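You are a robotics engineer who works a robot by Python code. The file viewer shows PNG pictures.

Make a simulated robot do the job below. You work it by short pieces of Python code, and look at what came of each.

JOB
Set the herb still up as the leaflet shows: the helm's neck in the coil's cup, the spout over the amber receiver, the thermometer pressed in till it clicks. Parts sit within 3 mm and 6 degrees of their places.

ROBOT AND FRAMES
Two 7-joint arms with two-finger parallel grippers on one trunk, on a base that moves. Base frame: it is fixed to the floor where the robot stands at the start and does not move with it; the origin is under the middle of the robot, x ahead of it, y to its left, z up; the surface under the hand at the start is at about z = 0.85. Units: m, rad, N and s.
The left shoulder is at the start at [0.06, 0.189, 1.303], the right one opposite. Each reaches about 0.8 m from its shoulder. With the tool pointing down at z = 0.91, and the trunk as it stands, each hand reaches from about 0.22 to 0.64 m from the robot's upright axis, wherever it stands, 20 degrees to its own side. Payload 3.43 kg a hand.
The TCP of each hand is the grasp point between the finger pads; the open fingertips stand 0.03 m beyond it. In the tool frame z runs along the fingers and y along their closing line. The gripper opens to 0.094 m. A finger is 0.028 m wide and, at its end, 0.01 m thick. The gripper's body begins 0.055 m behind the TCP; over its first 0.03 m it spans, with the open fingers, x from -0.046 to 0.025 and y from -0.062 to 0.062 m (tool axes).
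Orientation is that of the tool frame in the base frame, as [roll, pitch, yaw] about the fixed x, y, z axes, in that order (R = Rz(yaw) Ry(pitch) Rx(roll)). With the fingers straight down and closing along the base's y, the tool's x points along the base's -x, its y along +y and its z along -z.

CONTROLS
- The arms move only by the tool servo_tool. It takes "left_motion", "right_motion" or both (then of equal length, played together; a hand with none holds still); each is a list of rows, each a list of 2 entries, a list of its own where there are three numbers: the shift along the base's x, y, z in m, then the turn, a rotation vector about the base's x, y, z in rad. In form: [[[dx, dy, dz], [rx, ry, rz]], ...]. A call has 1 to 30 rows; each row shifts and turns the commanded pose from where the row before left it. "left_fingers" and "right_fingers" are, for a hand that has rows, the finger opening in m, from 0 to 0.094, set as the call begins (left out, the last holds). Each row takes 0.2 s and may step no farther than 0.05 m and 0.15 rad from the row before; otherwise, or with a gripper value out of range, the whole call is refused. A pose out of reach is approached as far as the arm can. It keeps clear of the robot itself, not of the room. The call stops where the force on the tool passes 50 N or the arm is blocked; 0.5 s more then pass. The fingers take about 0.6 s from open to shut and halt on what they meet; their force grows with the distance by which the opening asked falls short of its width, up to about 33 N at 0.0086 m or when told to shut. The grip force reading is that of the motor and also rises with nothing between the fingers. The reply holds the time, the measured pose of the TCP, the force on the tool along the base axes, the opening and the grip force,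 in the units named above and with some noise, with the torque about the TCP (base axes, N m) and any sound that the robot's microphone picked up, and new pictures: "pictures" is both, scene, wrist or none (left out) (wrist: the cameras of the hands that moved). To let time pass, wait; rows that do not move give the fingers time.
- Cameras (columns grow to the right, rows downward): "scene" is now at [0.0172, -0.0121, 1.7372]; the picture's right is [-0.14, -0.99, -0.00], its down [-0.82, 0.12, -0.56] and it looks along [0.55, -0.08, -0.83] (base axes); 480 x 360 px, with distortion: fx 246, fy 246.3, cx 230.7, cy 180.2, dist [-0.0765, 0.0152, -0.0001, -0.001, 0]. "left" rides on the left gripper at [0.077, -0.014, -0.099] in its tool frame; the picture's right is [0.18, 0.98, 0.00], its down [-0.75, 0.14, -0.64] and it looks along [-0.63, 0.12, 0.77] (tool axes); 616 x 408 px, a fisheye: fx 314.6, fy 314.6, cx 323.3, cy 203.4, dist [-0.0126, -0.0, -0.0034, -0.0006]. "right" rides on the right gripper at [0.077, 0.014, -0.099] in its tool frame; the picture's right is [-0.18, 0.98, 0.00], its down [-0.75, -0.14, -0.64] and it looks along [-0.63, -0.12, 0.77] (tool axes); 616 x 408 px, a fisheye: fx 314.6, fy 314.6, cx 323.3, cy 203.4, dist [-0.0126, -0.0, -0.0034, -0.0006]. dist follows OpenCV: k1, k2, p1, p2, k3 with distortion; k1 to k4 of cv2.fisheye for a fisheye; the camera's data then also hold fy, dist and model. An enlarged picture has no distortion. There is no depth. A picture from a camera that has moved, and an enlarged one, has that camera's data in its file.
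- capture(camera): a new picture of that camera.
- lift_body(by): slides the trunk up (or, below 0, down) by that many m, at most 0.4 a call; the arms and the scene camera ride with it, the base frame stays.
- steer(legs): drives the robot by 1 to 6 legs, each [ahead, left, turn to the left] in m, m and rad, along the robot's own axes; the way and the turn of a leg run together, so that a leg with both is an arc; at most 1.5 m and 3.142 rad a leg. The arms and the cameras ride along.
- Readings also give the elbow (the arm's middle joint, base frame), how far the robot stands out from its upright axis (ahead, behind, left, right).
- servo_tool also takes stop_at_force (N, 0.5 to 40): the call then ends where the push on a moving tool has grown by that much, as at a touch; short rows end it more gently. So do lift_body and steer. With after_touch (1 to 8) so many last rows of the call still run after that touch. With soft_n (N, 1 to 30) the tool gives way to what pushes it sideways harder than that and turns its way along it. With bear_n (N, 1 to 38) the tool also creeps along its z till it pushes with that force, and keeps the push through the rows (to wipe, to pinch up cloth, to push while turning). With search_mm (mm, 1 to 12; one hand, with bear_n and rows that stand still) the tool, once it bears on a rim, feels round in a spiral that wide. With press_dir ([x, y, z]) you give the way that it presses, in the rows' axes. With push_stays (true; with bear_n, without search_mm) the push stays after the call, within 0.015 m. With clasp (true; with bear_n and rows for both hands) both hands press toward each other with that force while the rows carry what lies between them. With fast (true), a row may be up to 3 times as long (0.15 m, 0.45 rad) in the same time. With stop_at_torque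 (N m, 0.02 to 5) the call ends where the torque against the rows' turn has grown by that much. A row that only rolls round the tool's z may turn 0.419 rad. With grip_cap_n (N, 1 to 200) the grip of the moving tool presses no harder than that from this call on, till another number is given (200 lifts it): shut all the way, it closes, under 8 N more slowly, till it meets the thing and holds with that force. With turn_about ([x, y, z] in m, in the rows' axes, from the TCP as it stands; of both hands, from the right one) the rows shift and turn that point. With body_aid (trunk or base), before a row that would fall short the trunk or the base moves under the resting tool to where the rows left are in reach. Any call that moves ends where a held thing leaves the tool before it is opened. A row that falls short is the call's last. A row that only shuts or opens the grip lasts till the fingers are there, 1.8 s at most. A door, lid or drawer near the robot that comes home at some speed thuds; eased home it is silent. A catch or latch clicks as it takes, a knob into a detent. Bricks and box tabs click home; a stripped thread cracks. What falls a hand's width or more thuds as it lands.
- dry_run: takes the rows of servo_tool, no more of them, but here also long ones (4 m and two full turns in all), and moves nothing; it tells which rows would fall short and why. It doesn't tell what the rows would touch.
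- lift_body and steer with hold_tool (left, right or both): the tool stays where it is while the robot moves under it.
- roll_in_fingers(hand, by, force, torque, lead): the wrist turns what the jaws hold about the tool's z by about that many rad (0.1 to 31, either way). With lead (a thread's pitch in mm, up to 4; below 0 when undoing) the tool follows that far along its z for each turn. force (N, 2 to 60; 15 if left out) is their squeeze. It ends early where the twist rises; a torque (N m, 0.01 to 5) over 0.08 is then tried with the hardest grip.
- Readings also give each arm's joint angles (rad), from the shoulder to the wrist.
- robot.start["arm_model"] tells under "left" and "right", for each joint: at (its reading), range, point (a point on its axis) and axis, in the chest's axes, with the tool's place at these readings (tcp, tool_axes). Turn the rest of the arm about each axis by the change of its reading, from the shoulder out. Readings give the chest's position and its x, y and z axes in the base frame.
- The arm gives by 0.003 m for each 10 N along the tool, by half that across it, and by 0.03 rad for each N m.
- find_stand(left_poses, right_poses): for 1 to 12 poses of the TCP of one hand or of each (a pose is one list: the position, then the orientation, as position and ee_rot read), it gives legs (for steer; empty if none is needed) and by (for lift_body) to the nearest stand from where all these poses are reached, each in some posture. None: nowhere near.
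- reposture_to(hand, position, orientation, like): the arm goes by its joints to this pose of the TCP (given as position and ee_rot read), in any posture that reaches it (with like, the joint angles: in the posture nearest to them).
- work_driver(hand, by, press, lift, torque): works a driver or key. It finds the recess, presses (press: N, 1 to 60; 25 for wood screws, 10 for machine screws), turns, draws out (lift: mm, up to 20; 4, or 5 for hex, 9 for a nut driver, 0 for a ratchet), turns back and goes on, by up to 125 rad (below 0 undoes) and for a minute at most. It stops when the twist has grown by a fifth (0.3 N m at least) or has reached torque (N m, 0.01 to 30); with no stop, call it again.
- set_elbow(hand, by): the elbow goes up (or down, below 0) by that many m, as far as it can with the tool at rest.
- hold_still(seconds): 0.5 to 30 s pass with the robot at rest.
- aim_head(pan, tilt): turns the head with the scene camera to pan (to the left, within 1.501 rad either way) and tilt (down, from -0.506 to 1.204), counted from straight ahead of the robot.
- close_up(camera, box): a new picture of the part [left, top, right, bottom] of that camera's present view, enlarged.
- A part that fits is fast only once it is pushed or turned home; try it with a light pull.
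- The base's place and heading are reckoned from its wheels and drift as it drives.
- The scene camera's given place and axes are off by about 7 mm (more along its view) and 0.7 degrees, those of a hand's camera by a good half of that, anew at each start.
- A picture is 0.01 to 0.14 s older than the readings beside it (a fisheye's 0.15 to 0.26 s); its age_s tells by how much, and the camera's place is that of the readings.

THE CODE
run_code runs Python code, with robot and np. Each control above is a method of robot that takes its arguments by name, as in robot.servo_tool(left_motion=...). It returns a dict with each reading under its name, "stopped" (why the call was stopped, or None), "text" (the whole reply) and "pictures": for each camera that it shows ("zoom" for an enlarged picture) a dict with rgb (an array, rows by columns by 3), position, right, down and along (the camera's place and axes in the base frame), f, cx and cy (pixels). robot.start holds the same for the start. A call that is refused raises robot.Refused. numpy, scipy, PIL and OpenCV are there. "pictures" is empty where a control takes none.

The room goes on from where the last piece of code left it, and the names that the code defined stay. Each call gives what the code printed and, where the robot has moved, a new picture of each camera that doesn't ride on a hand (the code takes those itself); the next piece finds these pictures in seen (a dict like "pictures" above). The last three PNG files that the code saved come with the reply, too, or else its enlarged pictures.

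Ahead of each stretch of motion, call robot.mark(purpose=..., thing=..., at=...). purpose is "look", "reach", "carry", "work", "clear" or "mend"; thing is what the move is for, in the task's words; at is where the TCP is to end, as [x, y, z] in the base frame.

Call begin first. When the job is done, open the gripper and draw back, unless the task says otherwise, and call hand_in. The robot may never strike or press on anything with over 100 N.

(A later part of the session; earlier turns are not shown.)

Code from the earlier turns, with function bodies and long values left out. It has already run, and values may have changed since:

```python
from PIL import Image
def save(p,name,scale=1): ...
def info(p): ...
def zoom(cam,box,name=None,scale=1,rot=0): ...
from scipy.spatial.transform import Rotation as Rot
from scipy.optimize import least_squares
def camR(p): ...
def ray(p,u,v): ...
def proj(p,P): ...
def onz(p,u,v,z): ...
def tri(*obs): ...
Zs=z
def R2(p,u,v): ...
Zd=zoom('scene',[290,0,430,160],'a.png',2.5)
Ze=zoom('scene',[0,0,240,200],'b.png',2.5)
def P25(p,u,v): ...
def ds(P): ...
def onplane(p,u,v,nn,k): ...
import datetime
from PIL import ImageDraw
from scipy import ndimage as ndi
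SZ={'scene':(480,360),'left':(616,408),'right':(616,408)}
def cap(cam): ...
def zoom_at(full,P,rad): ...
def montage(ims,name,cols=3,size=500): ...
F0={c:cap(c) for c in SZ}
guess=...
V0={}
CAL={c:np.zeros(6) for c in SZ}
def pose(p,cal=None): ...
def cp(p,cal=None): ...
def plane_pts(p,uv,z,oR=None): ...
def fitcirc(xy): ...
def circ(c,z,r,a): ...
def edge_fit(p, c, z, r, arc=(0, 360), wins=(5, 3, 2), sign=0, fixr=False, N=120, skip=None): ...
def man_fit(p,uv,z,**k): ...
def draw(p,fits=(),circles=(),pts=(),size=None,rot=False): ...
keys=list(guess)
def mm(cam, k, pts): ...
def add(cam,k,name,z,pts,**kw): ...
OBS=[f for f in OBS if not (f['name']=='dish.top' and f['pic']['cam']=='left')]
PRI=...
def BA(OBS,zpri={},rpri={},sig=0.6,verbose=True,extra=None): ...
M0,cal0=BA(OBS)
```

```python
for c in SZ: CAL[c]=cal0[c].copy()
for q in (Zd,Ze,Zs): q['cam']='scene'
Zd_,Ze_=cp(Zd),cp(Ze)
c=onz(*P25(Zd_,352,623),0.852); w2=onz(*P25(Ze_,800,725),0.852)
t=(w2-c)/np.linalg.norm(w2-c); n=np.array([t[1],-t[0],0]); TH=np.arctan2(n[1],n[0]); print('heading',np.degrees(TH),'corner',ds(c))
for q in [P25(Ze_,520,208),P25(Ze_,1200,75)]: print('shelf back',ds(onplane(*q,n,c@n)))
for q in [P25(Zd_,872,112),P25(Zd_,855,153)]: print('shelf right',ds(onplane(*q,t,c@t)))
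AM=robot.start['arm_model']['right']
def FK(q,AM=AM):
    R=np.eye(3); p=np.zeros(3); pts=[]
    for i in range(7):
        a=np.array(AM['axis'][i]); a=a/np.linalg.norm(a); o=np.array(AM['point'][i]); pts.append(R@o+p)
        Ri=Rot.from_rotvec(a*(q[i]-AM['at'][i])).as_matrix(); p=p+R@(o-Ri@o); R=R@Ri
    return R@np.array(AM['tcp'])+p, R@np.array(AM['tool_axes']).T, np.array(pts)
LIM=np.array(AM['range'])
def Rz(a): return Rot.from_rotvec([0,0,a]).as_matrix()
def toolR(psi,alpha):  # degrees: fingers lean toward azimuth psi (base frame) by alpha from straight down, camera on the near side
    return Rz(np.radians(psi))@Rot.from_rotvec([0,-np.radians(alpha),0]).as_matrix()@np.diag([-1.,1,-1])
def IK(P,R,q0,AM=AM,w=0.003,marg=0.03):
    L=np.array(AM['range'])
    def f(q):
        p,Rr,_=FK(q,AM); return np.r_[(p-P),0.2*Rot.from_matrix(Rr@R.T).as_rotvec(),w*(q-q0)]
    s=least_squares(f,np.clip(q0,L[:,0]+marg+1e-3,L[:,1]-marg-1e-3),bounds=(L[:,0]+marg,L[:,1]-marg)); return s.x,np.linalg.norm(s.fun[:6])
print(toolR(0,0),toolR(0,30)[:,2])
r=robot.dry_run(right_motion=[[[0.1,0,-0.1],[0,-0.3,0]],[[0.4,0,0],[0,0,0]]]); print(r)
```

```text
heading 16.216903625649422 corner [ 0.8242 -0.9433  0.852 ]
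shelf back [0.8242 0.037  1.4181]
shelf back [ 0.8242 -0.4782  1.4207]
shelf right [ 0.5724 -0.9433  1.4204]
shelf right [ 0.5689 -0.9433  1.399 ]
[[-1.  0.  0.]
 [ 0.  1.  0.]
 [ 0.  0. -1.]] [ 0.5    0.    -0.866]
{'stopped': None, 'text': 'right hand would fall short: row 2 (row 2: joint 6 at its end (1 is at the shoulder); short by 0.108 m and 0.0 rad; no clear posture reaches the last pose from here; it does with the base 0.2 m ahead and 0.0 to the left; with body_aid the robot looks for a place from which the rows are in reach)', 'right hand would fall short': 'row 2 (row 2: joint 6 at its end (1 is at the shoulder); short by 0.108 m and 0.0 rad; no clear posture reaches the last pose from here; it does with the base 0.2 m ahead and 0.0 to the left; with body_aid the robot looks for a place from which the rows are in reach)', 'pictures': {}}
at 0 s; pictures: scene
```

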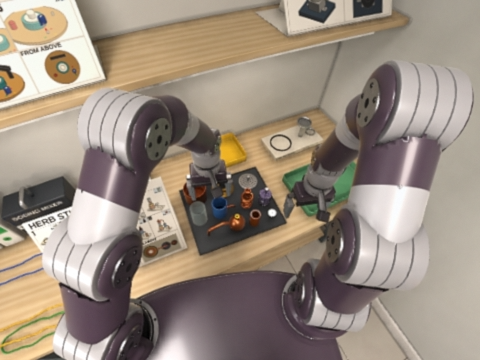

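```python
THd=np.degrees(TH)
def bs(d,s,z): return n*d+t*s+np.array([0,0,z])
PO={k:ds(np.r_[M0[k+'.top'][0],0])[:2] for k in ['boiler','lid','sieve','glass','cooler','coil','basket','helm','receiver','thermo','ring']}
PO['dish']=np.array([0.662,-0.705]); PO['small']=np.array([0.663,-0.768]); print(PO)
plan=[('boiler','boiler',0.925,30,15),('boiler>','ring',0.95,-5,15),('sieve','sieve',0.905,25,15),('sieve>','ring',1.0,-5,15),('lid','lid',0.905,30,15),('lid>','ring',1.0,-5,15),
('glass','glass',0.925,40,25),('glass>','ring',1.05,-5,25),('basket','basket',0.955,30,45),('basket>','ring',1.165,-5,45),('receiver','receiver',0.92,35,20),('receiver>','small',0.945,-15,20),
('cooler','cooler',0.92,10,25),('cooler>','dish',1.035,14,25),('coil','coil',0.955,5,40),('coil>','dish',1.135,9,40),('helm','helm',0.895,130,35),('helm>','ring',1.11,-45,35),('thermo','thermo',0.895,10,45),('thermo>','ring',1.165,14,45)]
def shelf_clear(pts,P):
    # pts in base frame: joints; capsule clearances to the shelf's lower edge/underside
    best=9
    for a,b,r in [(pts[3],pts[4],0.06),(pts[4],pts[5],0.05),(pts[5],P,0.048)]:
        for u in np.linspace(0,1,12):
            X=a+(b-a)*u; dd=max(0,0.565-X@n); dz=max(0,1.383-X[2],X[2]-1.43); best=min(best,np.hypot(dd,dz)-r)
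    return best
def test(d0,s0,hd,zc=1.3021,verbose=True):
    C=bs(d0,s0,zc); Rc=Rz(TH+np.radians(hd)); q=np.array(AM['at']); bad=0
    for nm,k,z,psi,al in plan:
        P=bs(*PO[k],z); R=toolR(THd+psi,al); q0=np.array(AM['at']); 
        q0[0]=-np.arctan2(*((Rc.T@(P-C))[:2]-[0.058,-0.188])[::-1]); q0[6]=0 if nm!='helm' else -1.5
        q,e=IK(Rc.T@(P-C),Rc.T@R,q0); _,_,pts=FK(q); W=pts@Rc.T+C
        if verbose: print(nm.ljust(10),'err %.4f'%e,np.round(q,2),'clear %.3f'%shelf_clear(W,P),'wrist',np.round(pts[5],2))
test(0.02,-0.33,12)
```

```text
{'boiler': array([ 0.5526, -0.1061]), 'lid': array([ 0.5514, -0.2271]), 'sieve': array([ 0.5377, -0.3413]), 'glass': array([ 0.4535, -0.0849]), 'cooler': array([ 0.4482, -0.1699]), 'coil': array([ 0.4412, -0.2851]), 'basket': array([ 0.4179, -0.3558]), 'helm': array([ 0.3696, -0.2073]), 'receiver': array([ 0.3514, -0.2745]), 'thermo': array([ 0.3464, -0.3495]), 'ring': array([ 0.6579, -0.5792]), 'dish': array([ 0.662, -0.705]), 'small': array([ 0.663, -0.768])}
boiler     err 0.0003 [-0.55  1.52 -0.01  0.84 -0.11  0.54  0.32] clear 0.142 wrist [ 0.52  0.09 -0.18]
boiler>    err 0.0001 [ 0.36  1.24  0.13  1.17  0.05  0.34 -0.1 ] clear 0.044 wrist [ 0.52 -0.36 -0.15]
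sieve      err 0.0005 [-0.15  1.19  0.17  1.58 -0.32 -0.06  0.24] clear 0.086 wrist [ 0.45 -0.13 -0.2 ]
sieve>     err 0.0001 [ 0.36  1.11  0.13  1.25  0.04  0.39 -0.1 ] clear 0.020 wrist [ 0.52 -0.36 -0.1 ]
lid        err 0.0001 [-0.36  1.27  0.19  1.23 -0.05  0.18  0.1 ] clear 0.110 wrist [ 0.49 -0.03 -0.2 ]
lid>       err 0.0001 [ 0.36  1.11  0.13  1.25  0.04  0.39 -0.1 ] clear 0.020 wrist [ 0.52 -0.36 -0.1 ]
glass      err 0.0015 [-0.72  1.36 -0.09  1.49  1.04 -0.11 -0.83] clear 0.182 wrist [ 0.4   0.11 -0.19]
glass>     err 0.0001 [ 0.36  0.89  0.24  1.43  0.17  0.16 -0.23] clear 0.026 wrist [ 0.49 -0.35 -0.07]
basket     err 0.0002 [-0.19  0.72  0.99  1.8  -0.1  -1.15 -0.05] clear 0.153 wrist [ 0.25 -0.15 -0.2 ]
basket>    err 0.0001 [ 0.37  0.57  0.25  1.74 -0.25 -0.22  0.19] clear 0.033 wrist [ 0.43 -0.33  0.01]
receiver   err 0.0001 [-0.6   0.82  0.7   1.82  0.13 -0.54  0.08] clear 0.196 wrist [ 0.27 -0.04 -0.19]
receiver>  err 0.0003 [ 0.69  1.48 -0.01  0.86  0.16  0.47 -0.35] clear 0.088 wrist [ 0.48 -0.53 -0.16]
cooler     err 0.0005 [-0.7   1.22  0.1   1.62  1.16 -0.31 -0.45] clear 0.186 wrist [ 0.37  0.07 -0.2 ]
cooler>    err 0.0008 [ 0.66  1.19 -0.05  1.28 -2.5  -0.47  1.9 ] clear 0.042 wrist [ 0.46 -0.5  -0.08]
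coil       err 0.0001 [-0.6   0.87  0.61  1.79  0.64 -0.8   0.12] clear 0.191 wrist [ 0.29 -0.03 -0.19]
coil>      err 0.0007 [ 0.7   0.92 -0.04  1.56 -1.83 -0.42  1.33] clear 0.032 wrist [ 0.42 -0.49 -0.01]
helm       err 0.0002 [-0.35  1.08  0.64  1.19  1.13  0.68 -2.77] clear 0.146 wrist [ 0.42 -0.06 -0.24]
helm>      err 0.0003 [ 0.2   0.58  0.69  1.12 -0.98  0.51  1.62] clear 0.015 wrist [ 0.51 -0.28 -0.02]
thermo     err 0.0002 [-0.76  1.    1.    1.68  0.57 -1.21  0.4 ] clear 0.254 wrist [ 0.17 -0.08 -0.26]
thermo>    err 0.0005 [ 0.48  0.72  0.03  1.81 -1.24 -0.38  0.83] clear 0.030 wrist [ 0.43 -0.38  0.01]
at 0 s; pictures: none, as the robot has not moved
```

```python
st=robot.start; Cc=np.array(st['chest position']); 
ims=[]
for side in('left','right'):
    A=st['arm_model'][side]; _,_,pts=FK(st[side+'_joint angles'],A); W=pts+Cc
    z=zoom_at(F0['scene'],(W[4]+W[5])/2,0.17); im=draw(z,size=760); d=ImageDraw.Draw(im); s=760/480; q=cp(z)
    for X,r in [(W[3],0.06),(W[4],0.05),(W[5],0.04),(W[6],0.04)]:
        u,v=(proj(q,X)[0]+.5)*s; rr=r*z['f']/((X-q['position'])@q['along'])*s; d.ellipse([u-rr,v-rr,u+rr,v+rr],outline=(0,255,0))
    ims.append(im)
montage(ims,'a.png',2,760)
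def toolpose(p):  # nominal tool pose from a hand camera's given pose
    sg=1 if p['cam']=='right' else -1
    return None
zR=zoom('right',[370,90,560,290],'b.png',2,180); zR['cam']='right'
zS=zoom_at(F0['scene'],np.array(st['right_position'])+[0,0.0,0.02],0.08); save(zS,'c.png',2.5)
```

```text
at 0 s; pictures: a.png, b.png, c.png
```

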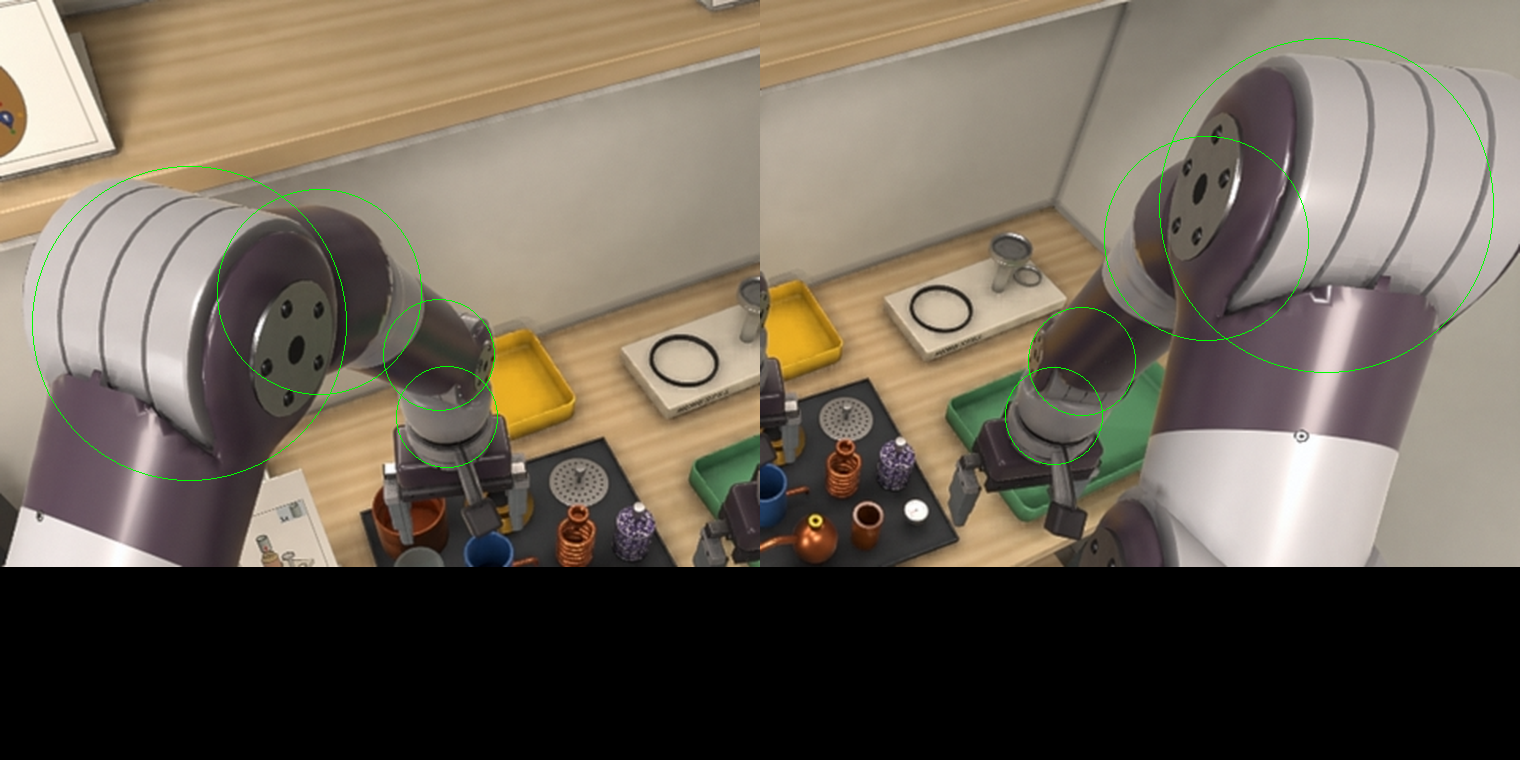

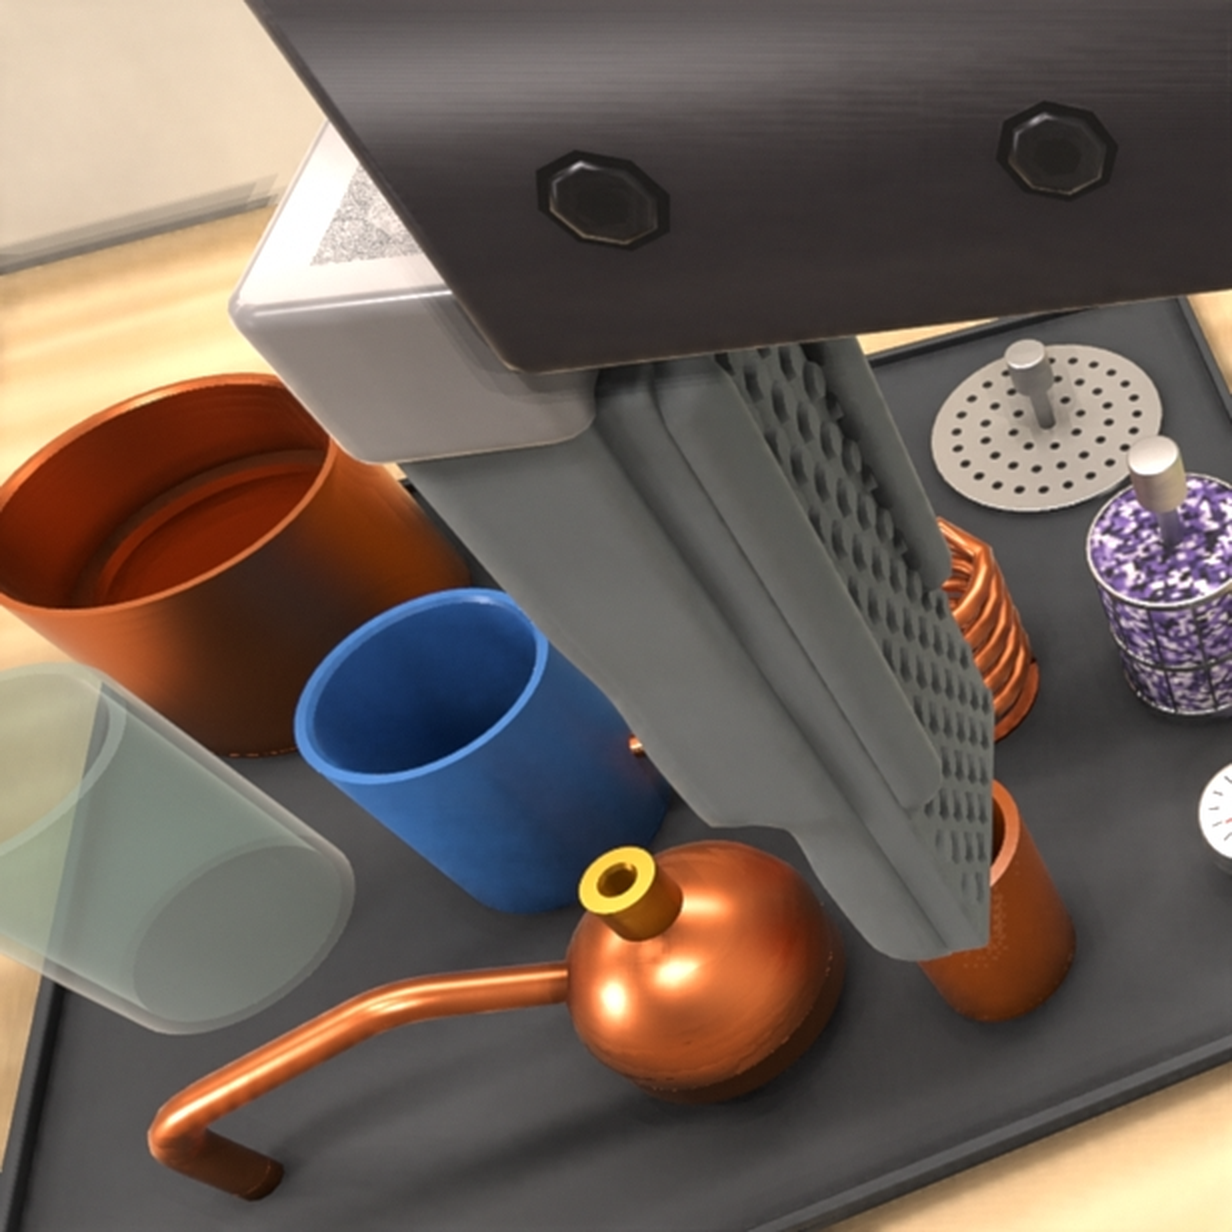

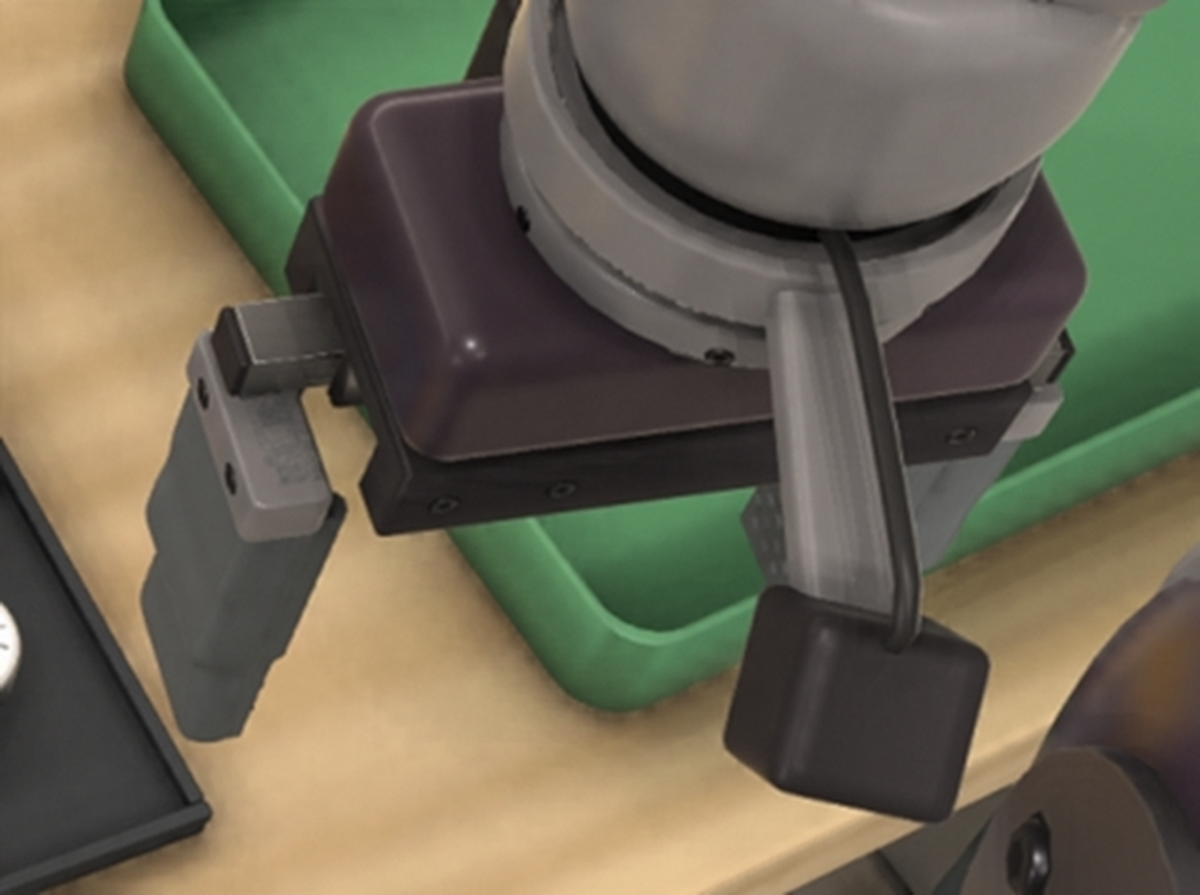

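```python
def eR(e): return Rot.from_euler('xyz',e).as_matrix()
def rows_between(P0,R0,way):
    rows=[]
    for P,R in way:
        rows.append([(P-P0).tolist(),Rot.from_matrix(R@R0.T).as_rotvec().tolist()]); P0,R0=P,R
    return rows
def emu(d0,s0,hd,dz,seq):
    C=bs(d0,s0,dz); Rc=Rz(TH+np.radians(hd))
    way=[(Rc.T@(bs(*PO[k],z)-C)+[0.002,-0.0007,0],Rc.T@toolR(THd+psi,al)) if isinstance(k,str) else (Rc.T@(bs(*k,z)-C),Rc.T@toolR(THd+psi,al)) for k,z,psi,al in seq]
    rows=rows_between(np.array(st['right_position']),eR(st['right_ee_rot']),way)
    try: return robot.dry_run(right_motion=rows)['text']
    except Exception as e: return 'refused '+str(e)
def job(k,z,psi,al,k2,z2,psi2):
    return [((0.45,-0.45),1.10,10,al),(k,z+0.12,psi,al),(k,z,psi,al),(k,z+0.12,psi,al),((0.52,-0.48),max(z2,1.05),(psi+psi2)/2,al),(k2,z2,psi2,al),(k2,z2-0.08,psi2,al)]
JOBS=dict(boiler=job('boiler',0.925,40,15,'ring',1.02,-8),glass=job('glass',0.925,48,25,'ring',1.05,-8),basket=job('basket',0.955,25,45,'ring',1.165,-8),receiver=job('receiver',0.92,42,20,'small',1.03,-25),
 cooler=job('cooler',0.92,10,25,'dish',1.10,14),coil=job('coil',0.955,5,40,'dish',1.135,9),thermo=job('thermo',0.895,10,45,'ring',1.17,14),
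 helm=[((0.45,-0.45),1.10,10,35),((0.42,-0.35),1.05,70,35),('helm',1.0,130,35),('helm',0.895,130,35),('helm',1.05,130,35),((0.45,-0.35),1.11,60,35),((0.55,-0.48),1.11,0,35),('ring',1.11,-45,35),('ring',1.08,-45,35)])
for dz in (0,-0.08):
  for k,s in JOBS.items(): print(dz,k,emu(0.02,-0.33,12,dz,s))
```

```text
0 boiler right hand would fall short: row 2, 3, 4, 5 (row 2: the arm would meet the other arm; short by 0.228 m and 0.332 rad; another posture of the arm reaches the last pose; with body_aid the robot looks for a place from which the rows are in reach)
0 glass right hand would fall short: row 2, 3, 4, 5 (row 2: the arm would meet the other arm; short by 0.228 m and 0.401 rad; another posture of the arm reaches the last pose; with body_aid the robot looks for a place from which the rows are in reach)
0 basket right hand would fall short: row 1, 2, 3, 4, 5 (row 1: joint 2 at its end (1 is at the shoulder); short by 0.059 m and 0.436 rad; another posture of the arm reaches the last pose; with body_aid the robot looks for a place from which the rows are in reach)
0 receiver every row is in reach
0 cooler right hand would fall short: row 2, 3, 4, 5 (row 2: the arm would meet the other arm; short by 0.155 m and 0.0 rad; another posture of the arm reaches the last pose; with body_aid the robot looks for a place from which the rows are in reach)
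0 coil right hand would fall short: row 1, 2, 3, 4, 5 (row 1: joint 2 at its end (1 is at the shoulder); short by 0.052 m and 0.332 rad; another posture of the arm reaches the last pose; with body_aid the robot looks for a place from which the rows are in reach)
0 thermo right hand would fall short: row 1, 2, 3, 4, 5 (row 1: joint 2 at its end (1 is at the shoulder); short by 0.059 m and 0.436 rad; another posture of the arm reaches the last pose; with body_aid the robot looks for a place from which the rows are in reach)
0 helm right hand would fall short: row 1, 3, 4, 5, 6 (row 1: joint 2 at its end (1 is at the shoulder); short by 0.041 m and 0.227 rad; another posture of the arm reaches the last pose; with body_aid the robot looks for a place from which the rows are in reach)
-0.08 boiler right hand would fall short: row 2, 3, 4, 5 (row 2: the arm would meet the other arm; short by 0.211 m and 0.297 rad; another posture of the arm reaches the last pose; with body_aid the robot looks for a place from which the rows are in reach)
-0.08 glass right hand would fall short: row 2, 3, 4, 5 (row 2: the arm would meet the other arm; short by 0.232 m and 0.419 rad; another posture of the arm reaches the last pose; with body_aid the robot looks for a place from which the rows are in reach)
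-0.08 basket right hand would fall short: row 1, 2, 3, 4, 5 (row 1: joint 2 at its end (1 is at the shoulder); short by 0.052 m and 0.367 rad; another posture of the arm reaches the last pose; with body_aid the robot looks for a place from which the rows are in reach)
-0.08 receiver right hand would fall short: row 2, 3, 4 (row 2: the arm would meet the other arm; short by 0.019 m and 0.052 rad; another posture of the arm reaches the last pose; with body_aid the robot looks for a place from which the rows are in reach)
-0.08 cooler right hand would fall short: row 2, 3, 4, 5 (row 2: the arm would meet the other arm; short by 0.146 m and 0.0 rad; another posture of the arm reaches the last pose; with body_aid the robot looks for a place from which the rows are in reach)
-0.08 coil right hand would fall short: row 1, 2, 3, 4, 5 (row 1: joint 2 at its end (1 is at the shoulder); short by 0.042 m and 0.262 rad; another posture of the arm reaches the last pose; with body_aid the robot looks for a place from which the rows are in reach)
-0.08 thermo right hand would fall short: row 1, 2, 3, 4, 5 (row 1: joint 2 at its end (1 is at the shoulder); short by 0.052 m and 0.367 rad; another posture of the arm reaches the last pose; with body_aid the robot looks for a place from which the rows are in reach)
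-0.08 helm right hand would fall short: row 1, 3, 4, 5, 6 (row 1: joint 2 at its end (1 is at the shoulder); short by 0.021 m and 0.122 rad; another posture of the arm reaches the last pose; with body_aid the robot looks for a place from which the rows are in reach)
at 0 s; pictures: scene
```

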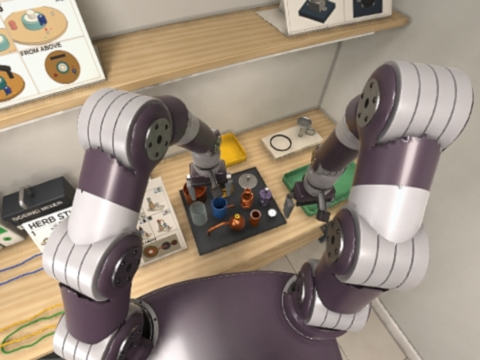

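```python
def emu(d0,s0,hd,dz,seq):
    C=bs(d0,s0,dz); Rc=Rz(TH+np.radians(hd))
    way=[(np.array(st['right_position']),eR(st['right_ee_rot']))]+[(Rc.T@(bs(*(PO[k] if isinstance(k,str) else k),z)-C)+[0.002,-0.0007,0],Rc.T@toolR(THd+psi,al)) for k,z,psi,al in seq]
    rows=rows_between(np.array(st['right_position']),eR(st['right_ee_rot']),way)
    lrows=[[[-0.10,0.38,0],[0,0,0.6]]]+[[[0,0,0],[0,0,0]]]*(len(rows)-1)
    try: return robot.dry_run(right_motion=rows,left_motion=lrows)['text'].replace('; with body_aid the robot looks for a place from which the rows are in reach','')
    except Exception as e: return 'refused '+str(e)
def job(k,z,psi,al,k2,z2,psi2,dzp=0.08):
    return [((0.55,-0.45),1.05,10,al),(k,z+0.07,psi,al),(k,z,psi,al),(k,z+0.07,psi,al),((0.56,-0.47),max(z2-0.03,1.03),(psi+psi2)/2,al),(k2,z2,psi2,al),(k2,z2-dzp,psi2,al)]
JOBS=dict(boiler=job('boiler',0.925,40,25,'ring',1.02,-5),sieve=job('sieve',0.905,25,18,'ring',1.02,-5),glass=job('glass',0.925,48,25,'ring',1.05,-5,0.02),basket=job('basket',0.955,28,45,'ring',1.165,-5),receiver=job('receiver',0.92,42,25,'small',1.03,-22),
 cooler=job('cooler',0.92,10,25,'dish',1.10,14),coil=job('coil',0.955,5,40,'dish',1.135,9),thermo=job('thermo',0.895,10,45,'ring',1.17,14,0.03),
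 helm=[((0.55,-0.45),1.05,10,35),((0.45,-0.35),1.05,70,35),('helm',1.0,130,35),('helm',0.895,130,35),('helm',1.0,130,35),((0.48,-0.35),1.08,60,35),((0.58,-0.48),1.11,0,35),('ring',1.11,-45,35),('ring',1.08,-45,35)])
for S in [(0.0,-0.35,8,0),(0.0,-0.35,8,-0.06)]:
  print(S)
  for k,s in JOBS.items(): print('  ',k,emu(*S,s))
```

```text
(0.0, -0.35, 8, 0)
   boiler every row is in reach
   sieve every row is in reach
   glass right hand would fall short: row 3, 4, 5 (row 3: joint 5 at its end (1 is at the shoulder); short by 0.028 m and 0.052 rad; another posture of the arm reaches the last pose)
   basket right hand would fall short: row 2, 3, 4, 5, 6 (row 2: joint 3 at its end (1 is at the shoulder); short by 0.061 m and 0.192 rad; another posture of the arm reaches the last pose)
   receiver right hand would fall short: row 7, 8 (row 7: joint 5 at its end (1 is at the shoulder); short by 0.113 m and 0.192 rad; another posture of the arm reaches the last pose)
   cooler every row is in reach
   coil right hand would fall short: row 2, 3 (row 2: joint 3 at its end (1 is at the shoulder); short by 0.031 m and 0.087 rad; another posture of the arm reaches the last pose)
   thermo right hand would fall short: row 2, 3, 4, 5, 6 (row 2: joint 3 at its end (1 is at the shoulder); short by 0.061 m and 0.192 rad; another posture of the arm reaches the last pose)
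   helm every row is in reach
(0.0, -0.35, 8, -0.06)
   boiler every row is in reach
   sieve every row is in reach
   glass every row is in reach
   basket right hand would fall short: row 2, 3, 4, 5, 6 (row 2: joint 2, 3 at its end (1 is at the shoulder); short by 0.028 m and 0.087 rad; another posture of the arm reaches the last pose)
   receiver every row is in reach
   cooler every row is in reach
   coil every row is in reach
   thermo right hand would fall short: row 2, 3, 4, 5, 6 (row 2: joint 2, 3 at its end (1 is at the shoulder); short by 0.028 m and 0.087 rad; another posture of the arm reaches the last pose)
   helm every row is in reach
at 0 s; pictures: scene
```

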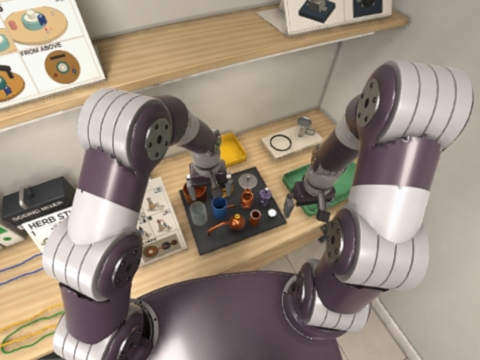

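```python
pre=[((0.58,-0.40),1.0,15,20),('ring',1.05,-5,25),((0.56,-0.47),1.06,8,35)]
J2=dict(basket=job('basket',0.955,33,45,'ring',1.165,-5),thermo=job('thermo',0.895,-3,42,'ring',1.17,0,0.03),thermo2=job('thermo',0.895,30,42,'ring',1.17,-5,0.03),coil=job('coil',0.955,-15,40,'dish',1.135,-12),cooler=job('cooler',0.92,5,25,'dish',1.10,9),receiver=job('receiver',0.92,44,25,'small',1.03,-22),helm=JOBS['helm'])
for S in [(0.0,-0.35,8,-0.06),(-0.01,-0.37,8,-0.06)]:
  print(S)
  for k,s in J2.items(): print('  ',k,emu(*S,pre+s[1:]))
  for k in('boiler','glass'): print('  ',k,emu(*S,JOBS[k]))
```

```text
(0.0, -0.35, 8, -0.06)
   basket right hand would fall short: row 5, 6 (row 5: joint 2, 3 at its end (1 is at the shoulder); short by 0.128 m and 0.314 rad; another posture of the arm reaches the last pose)
   thermo every row is in reach
   thermo2 right hand would fall short: row 5, 6, 7, 8, 9 (row 5: joint 2, 3 at its end (1 is at the shoulder); short by 0.194 m and 0.297 rad; another posture of the arm reaches the last pose)
   coil right hand would fall short: row 9 (row 9: the arm can't take that pose from this posture; short by 0.066 m and 0.0 rad; another posture of the arm reaches the last pose)
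   cooler right hand would fall short: row 8, 9, 10 (row 8: joint 5 at its end (1 is at the shoulder); short by 0.014 m and 0.0 rad; another posture of the arm reaches the last pose)
   receiver right hand would fall short: row 9, 10 (row 9: joint 5 at its end (1 is at the shoulder); short by 0.155 m and 0.279 rad; another posture of the arm reaches the last pose)
   helm every row is in reach
   boiler every row is in reach
   glass every row is in reach
(-0.01, -0.37, 8, -0.06)
   basket every row is in reach
   thermo right hand would fall short: row 9 (row 9: the arm can't take that pose from this posture; short by 0.049 m and 0.0 rad; another posture of the arm reaches the last pose)
   thermo2 right hand would fall short: row 9 (row 9: the arm can't take that pose from this posture; short by 0.051 m and 0.105 rad; another posture of the arm reaches the last pose)
   coil every row is in reach
   cooler every row is in reach
   receiver right hand would fall short: row 9, 10 (row 9: joint 5 at its end (1 is at the shoulder); short by 0.222 m and 0.401 rad; another posture of the arm reaches the last pose)
   helm every row is in reach
   boiler every row is in reach
   glass every row is in reach
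at 0 s; pictures: scene
```

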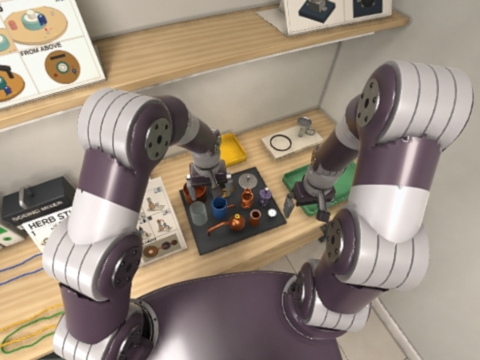

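```python
G=bs(-0.005,-0.36,0); th=TH+np.radians(8); x0,y0,h0=st['robot x, y, heading']
Mx=np.array([[np.sin(th),-(1-np.cos(th))],[1-np.cos(th),np.sin(th)]])/th
al=np.linalg.solve(Mx,G[:2]-[x0,y0]); print(G,al,th)
tcp_end=G+Rz(th)@(np.array(st['right_position'])-[x0,y0,0])+[0,0,-0.06]
robot.mark(purpose='reach',thing='boiler',at=tcp_end.tolist())
r=robot.steer(legs=[[float(al[0]),float(al[1]),float(th)]]); print(r['stopped'],r['robot x, y, heading'])
r=robot.lift_body(by=-0.06); print(r['text'])
LAST=r
```

```text
[ 0.0957 -0.3471  0.    ] [ 0.0188 -0.359 ] 0.42266470290573477
None [0.0924, -0.3402, 0.405]
t: 3.8
left_position: [0.4726, -0.1853, 1.0701]
left_ee_rot: [3.14, -0.002, -2.734]
left_ft_force: [0.7, 0.4, 0.2]
left_torque: [0.01, 0.0, 0.01]
left_gripper_width: 0.0941
left_finger_force: 0.1
left_joint angles: [-0.511, 0.576, 0.134, 1.799, 0.0, 0.632, 0.511]
left_elbow: [0.2856, -0.1648, 1.4745]
right_position: [0.4834, -0.4651, 1.0735]
right_ee_rot: [3.14, -0.002, -2.735]
right_ft_force: [0.6, -0.2, 0.2]
right_torque: [0.0, -0.01, -0.04]
right_gripper_width: 0.0939
right_finger_force: 0.0
right_joint angles: [0.311, 0.168, 0.361, 2.251, 0.002, 0.361, -0.312]
right_elbow: [0.3545, -0.478, 1.5199]
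trunk travel left (down, up): [-0.815, 0.175]
robot x, y, heading: [0.0924, -0.3401, 0.405]
stands out: [0.468, 0.23, 0.277, 0.332]
chest position: [0.0915, -0.3399, 1.2428]
chest axes: [[0.9185, 0.3954, -0.0009], [-0.3954, 0.9185, 0.0006], [0.0011, -0.0002, 1.0]]
head pan, tilt: [-0.141, 0.976]
at 4 s; pictures: scene
```

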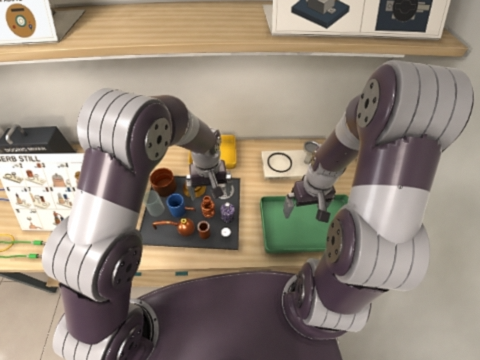

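```python
F1={c:cap(c) for c in SZ}
zoom('scene',[0,148,85,235],'a.png',2.5)
save(F1['left'],'b.png',2); save(F1['right'],'c.png',2)
```

```text
at 4 s; pictures: a.png, b.png, c.png
```

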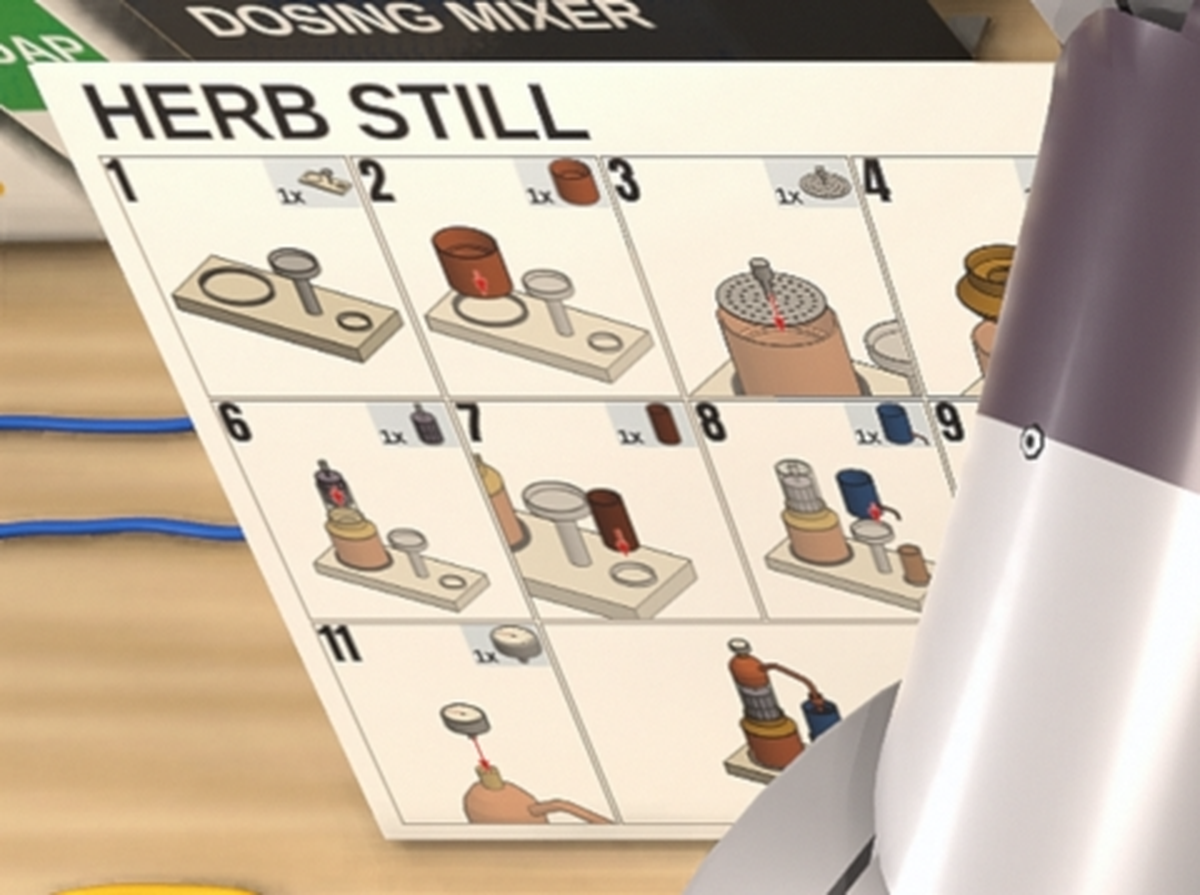

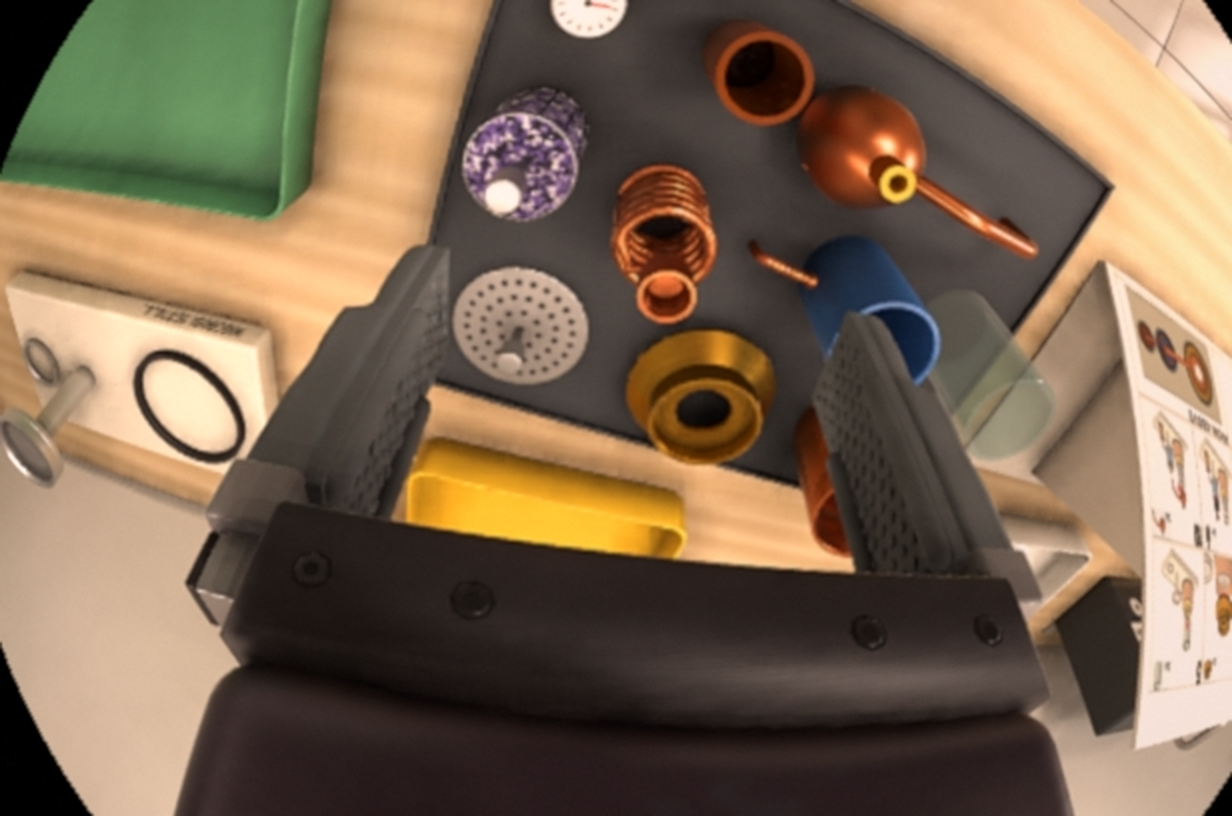

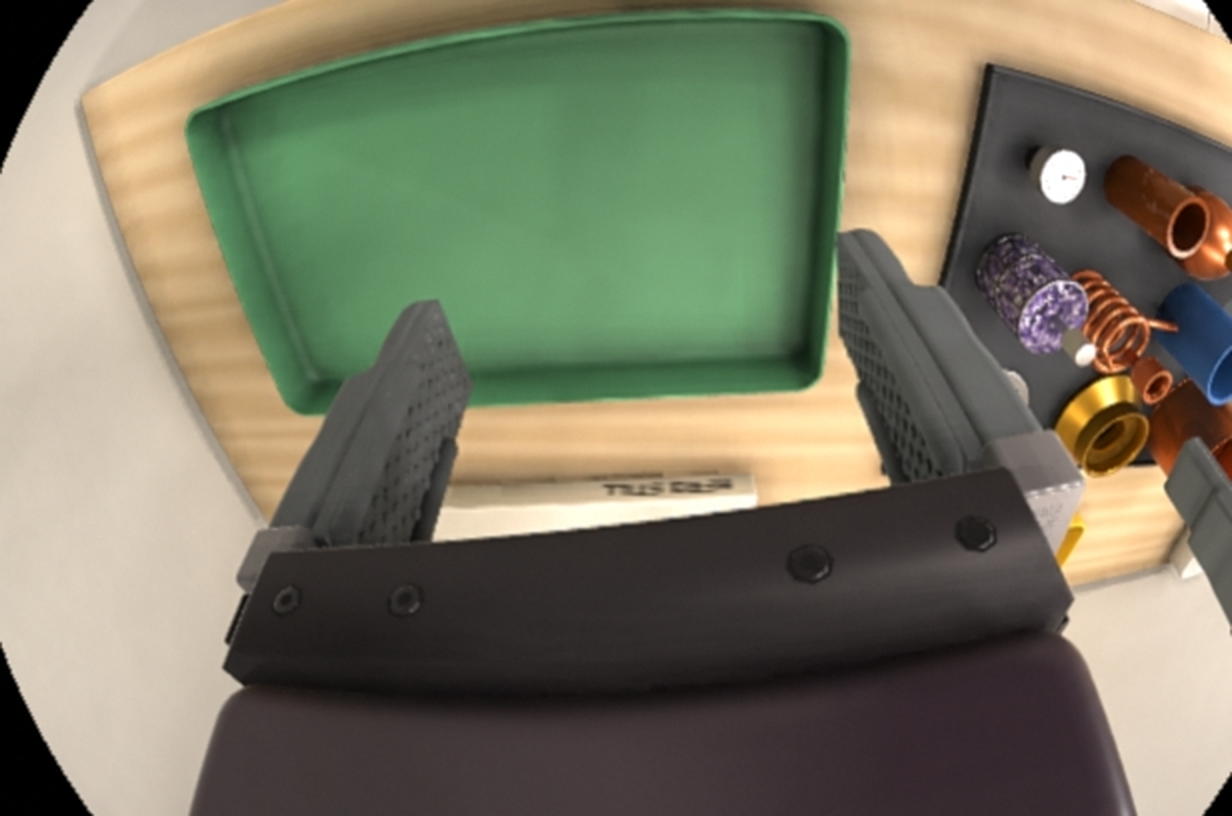

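```python
def gradimg(p):
    if '_g' not in p:
        I=ndi.gaussian_filter(p['rgb'].astype(float),(1.3,1.3,0)); p['_g']=(np.gradient(I,axis=1),np.gradient(I,axis=0))
    return p['_g']
def coarse(p,circles,rng=0.012,step=0.0006,arc=(0,360)):
    gx,gy=gradimg(p); q=cp(p); H,W=gx.shape[:2]; best=(-1,None)
    D=np.array([(x,y) for x in np.arange(-rng,rng+1e-9,step) for y in np.arange(-rng,rng+1e-9,step)]); S=np.zeros(len(D))
    for c,z,r in circles:
        a0=np.arctan2(q['position'][1]-c[1],q['position'][0]-c[0]); a=a0+np.radians(np.linspace(arc[0],arc[1],48,endpoint=False))
        X=circ(c,z,r,a); uv0=proj(q,X); tg=proj(q,circ(c,z,r,a+.01))-uv0; nr=np.c_[tg[:,1],-tg[:,0]]; nr/=np.linalg.norm(nr,axis=1)[:,None]
        XX=(X[None]+np.c_[D,np.zeros(len(D))][:,None]).reshape(-1,3); uv=np.round(proj(q,XX)).astype(int)
        ok=(uv[:,0]>=0)&(uv[:,0]<W)&(uv[:,1]>=0)&(uv[:,1]<H); u=np.clip(uv[:,0],0,W-1); v=np.clip(uv[:,1],0,H-1); N=np.tile(nr,(len(D),1))
        g=np.linalg.norm(gx[v,u]*N[:,:1]+gy[v,u]*N[:,1:],axis=1)*ok
        S+=np.sqrt(np.minimum(g,25)).reshape(len(D),-1).mean(1)
    return D[S.argmax()]
def auto(p,name,M,rng=0.01,**kw):
    c,z,r=M[name]; arc=kw.get('arc',(0,360)); d=coarse(p,[(c,z,r)],rng,max(rng/16,0.0002),arc if np.isscalar(arc[0]) else (0,360))
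    f=edge_fit(p,c+d,z,r,wins=kw.pop('wins',(4,3,2)),**kw)
    if f: f['name']=name; f['stand']=1; print(p['cam'],name,'d',(f['c']-c),'dr %.4f rms %.2f frac %.2f'%(f['r']-r,f['rms'],f['frac']))
    return f
V1={}
want={'scene':['boiler','glass','cooler','coil','basket','helm','receiver','thermo','ring'],'left':['lid','sieve','coil','basket','helm','receiver','thermo','ring','dish','small','glass'],'right':['thermo','receiver','basket','coil','lid']}
for c,ks in want.items():
    for k in ks:
        cc,z,r=M0[k+'.top']; V1[c,k]=zoom_at(F1[c],np.r_[cc,(z+0.86)/2 if k!='dish' else 0.95],0.062 if k in('ring','boiler') else 0.055)
montage([draw(p,circles=[M0[k+'.top']],size=380) for (c,k),p in list(V1.items())[:9]],'a.png',3,500)
montage([draw(p,circles=[M0[k+'.top']],size=380) for (c,k),p in list(V1.items())[9:]],'b.png',4,380)
```

```text
at 4 s; pictures: a.png, b.png
```

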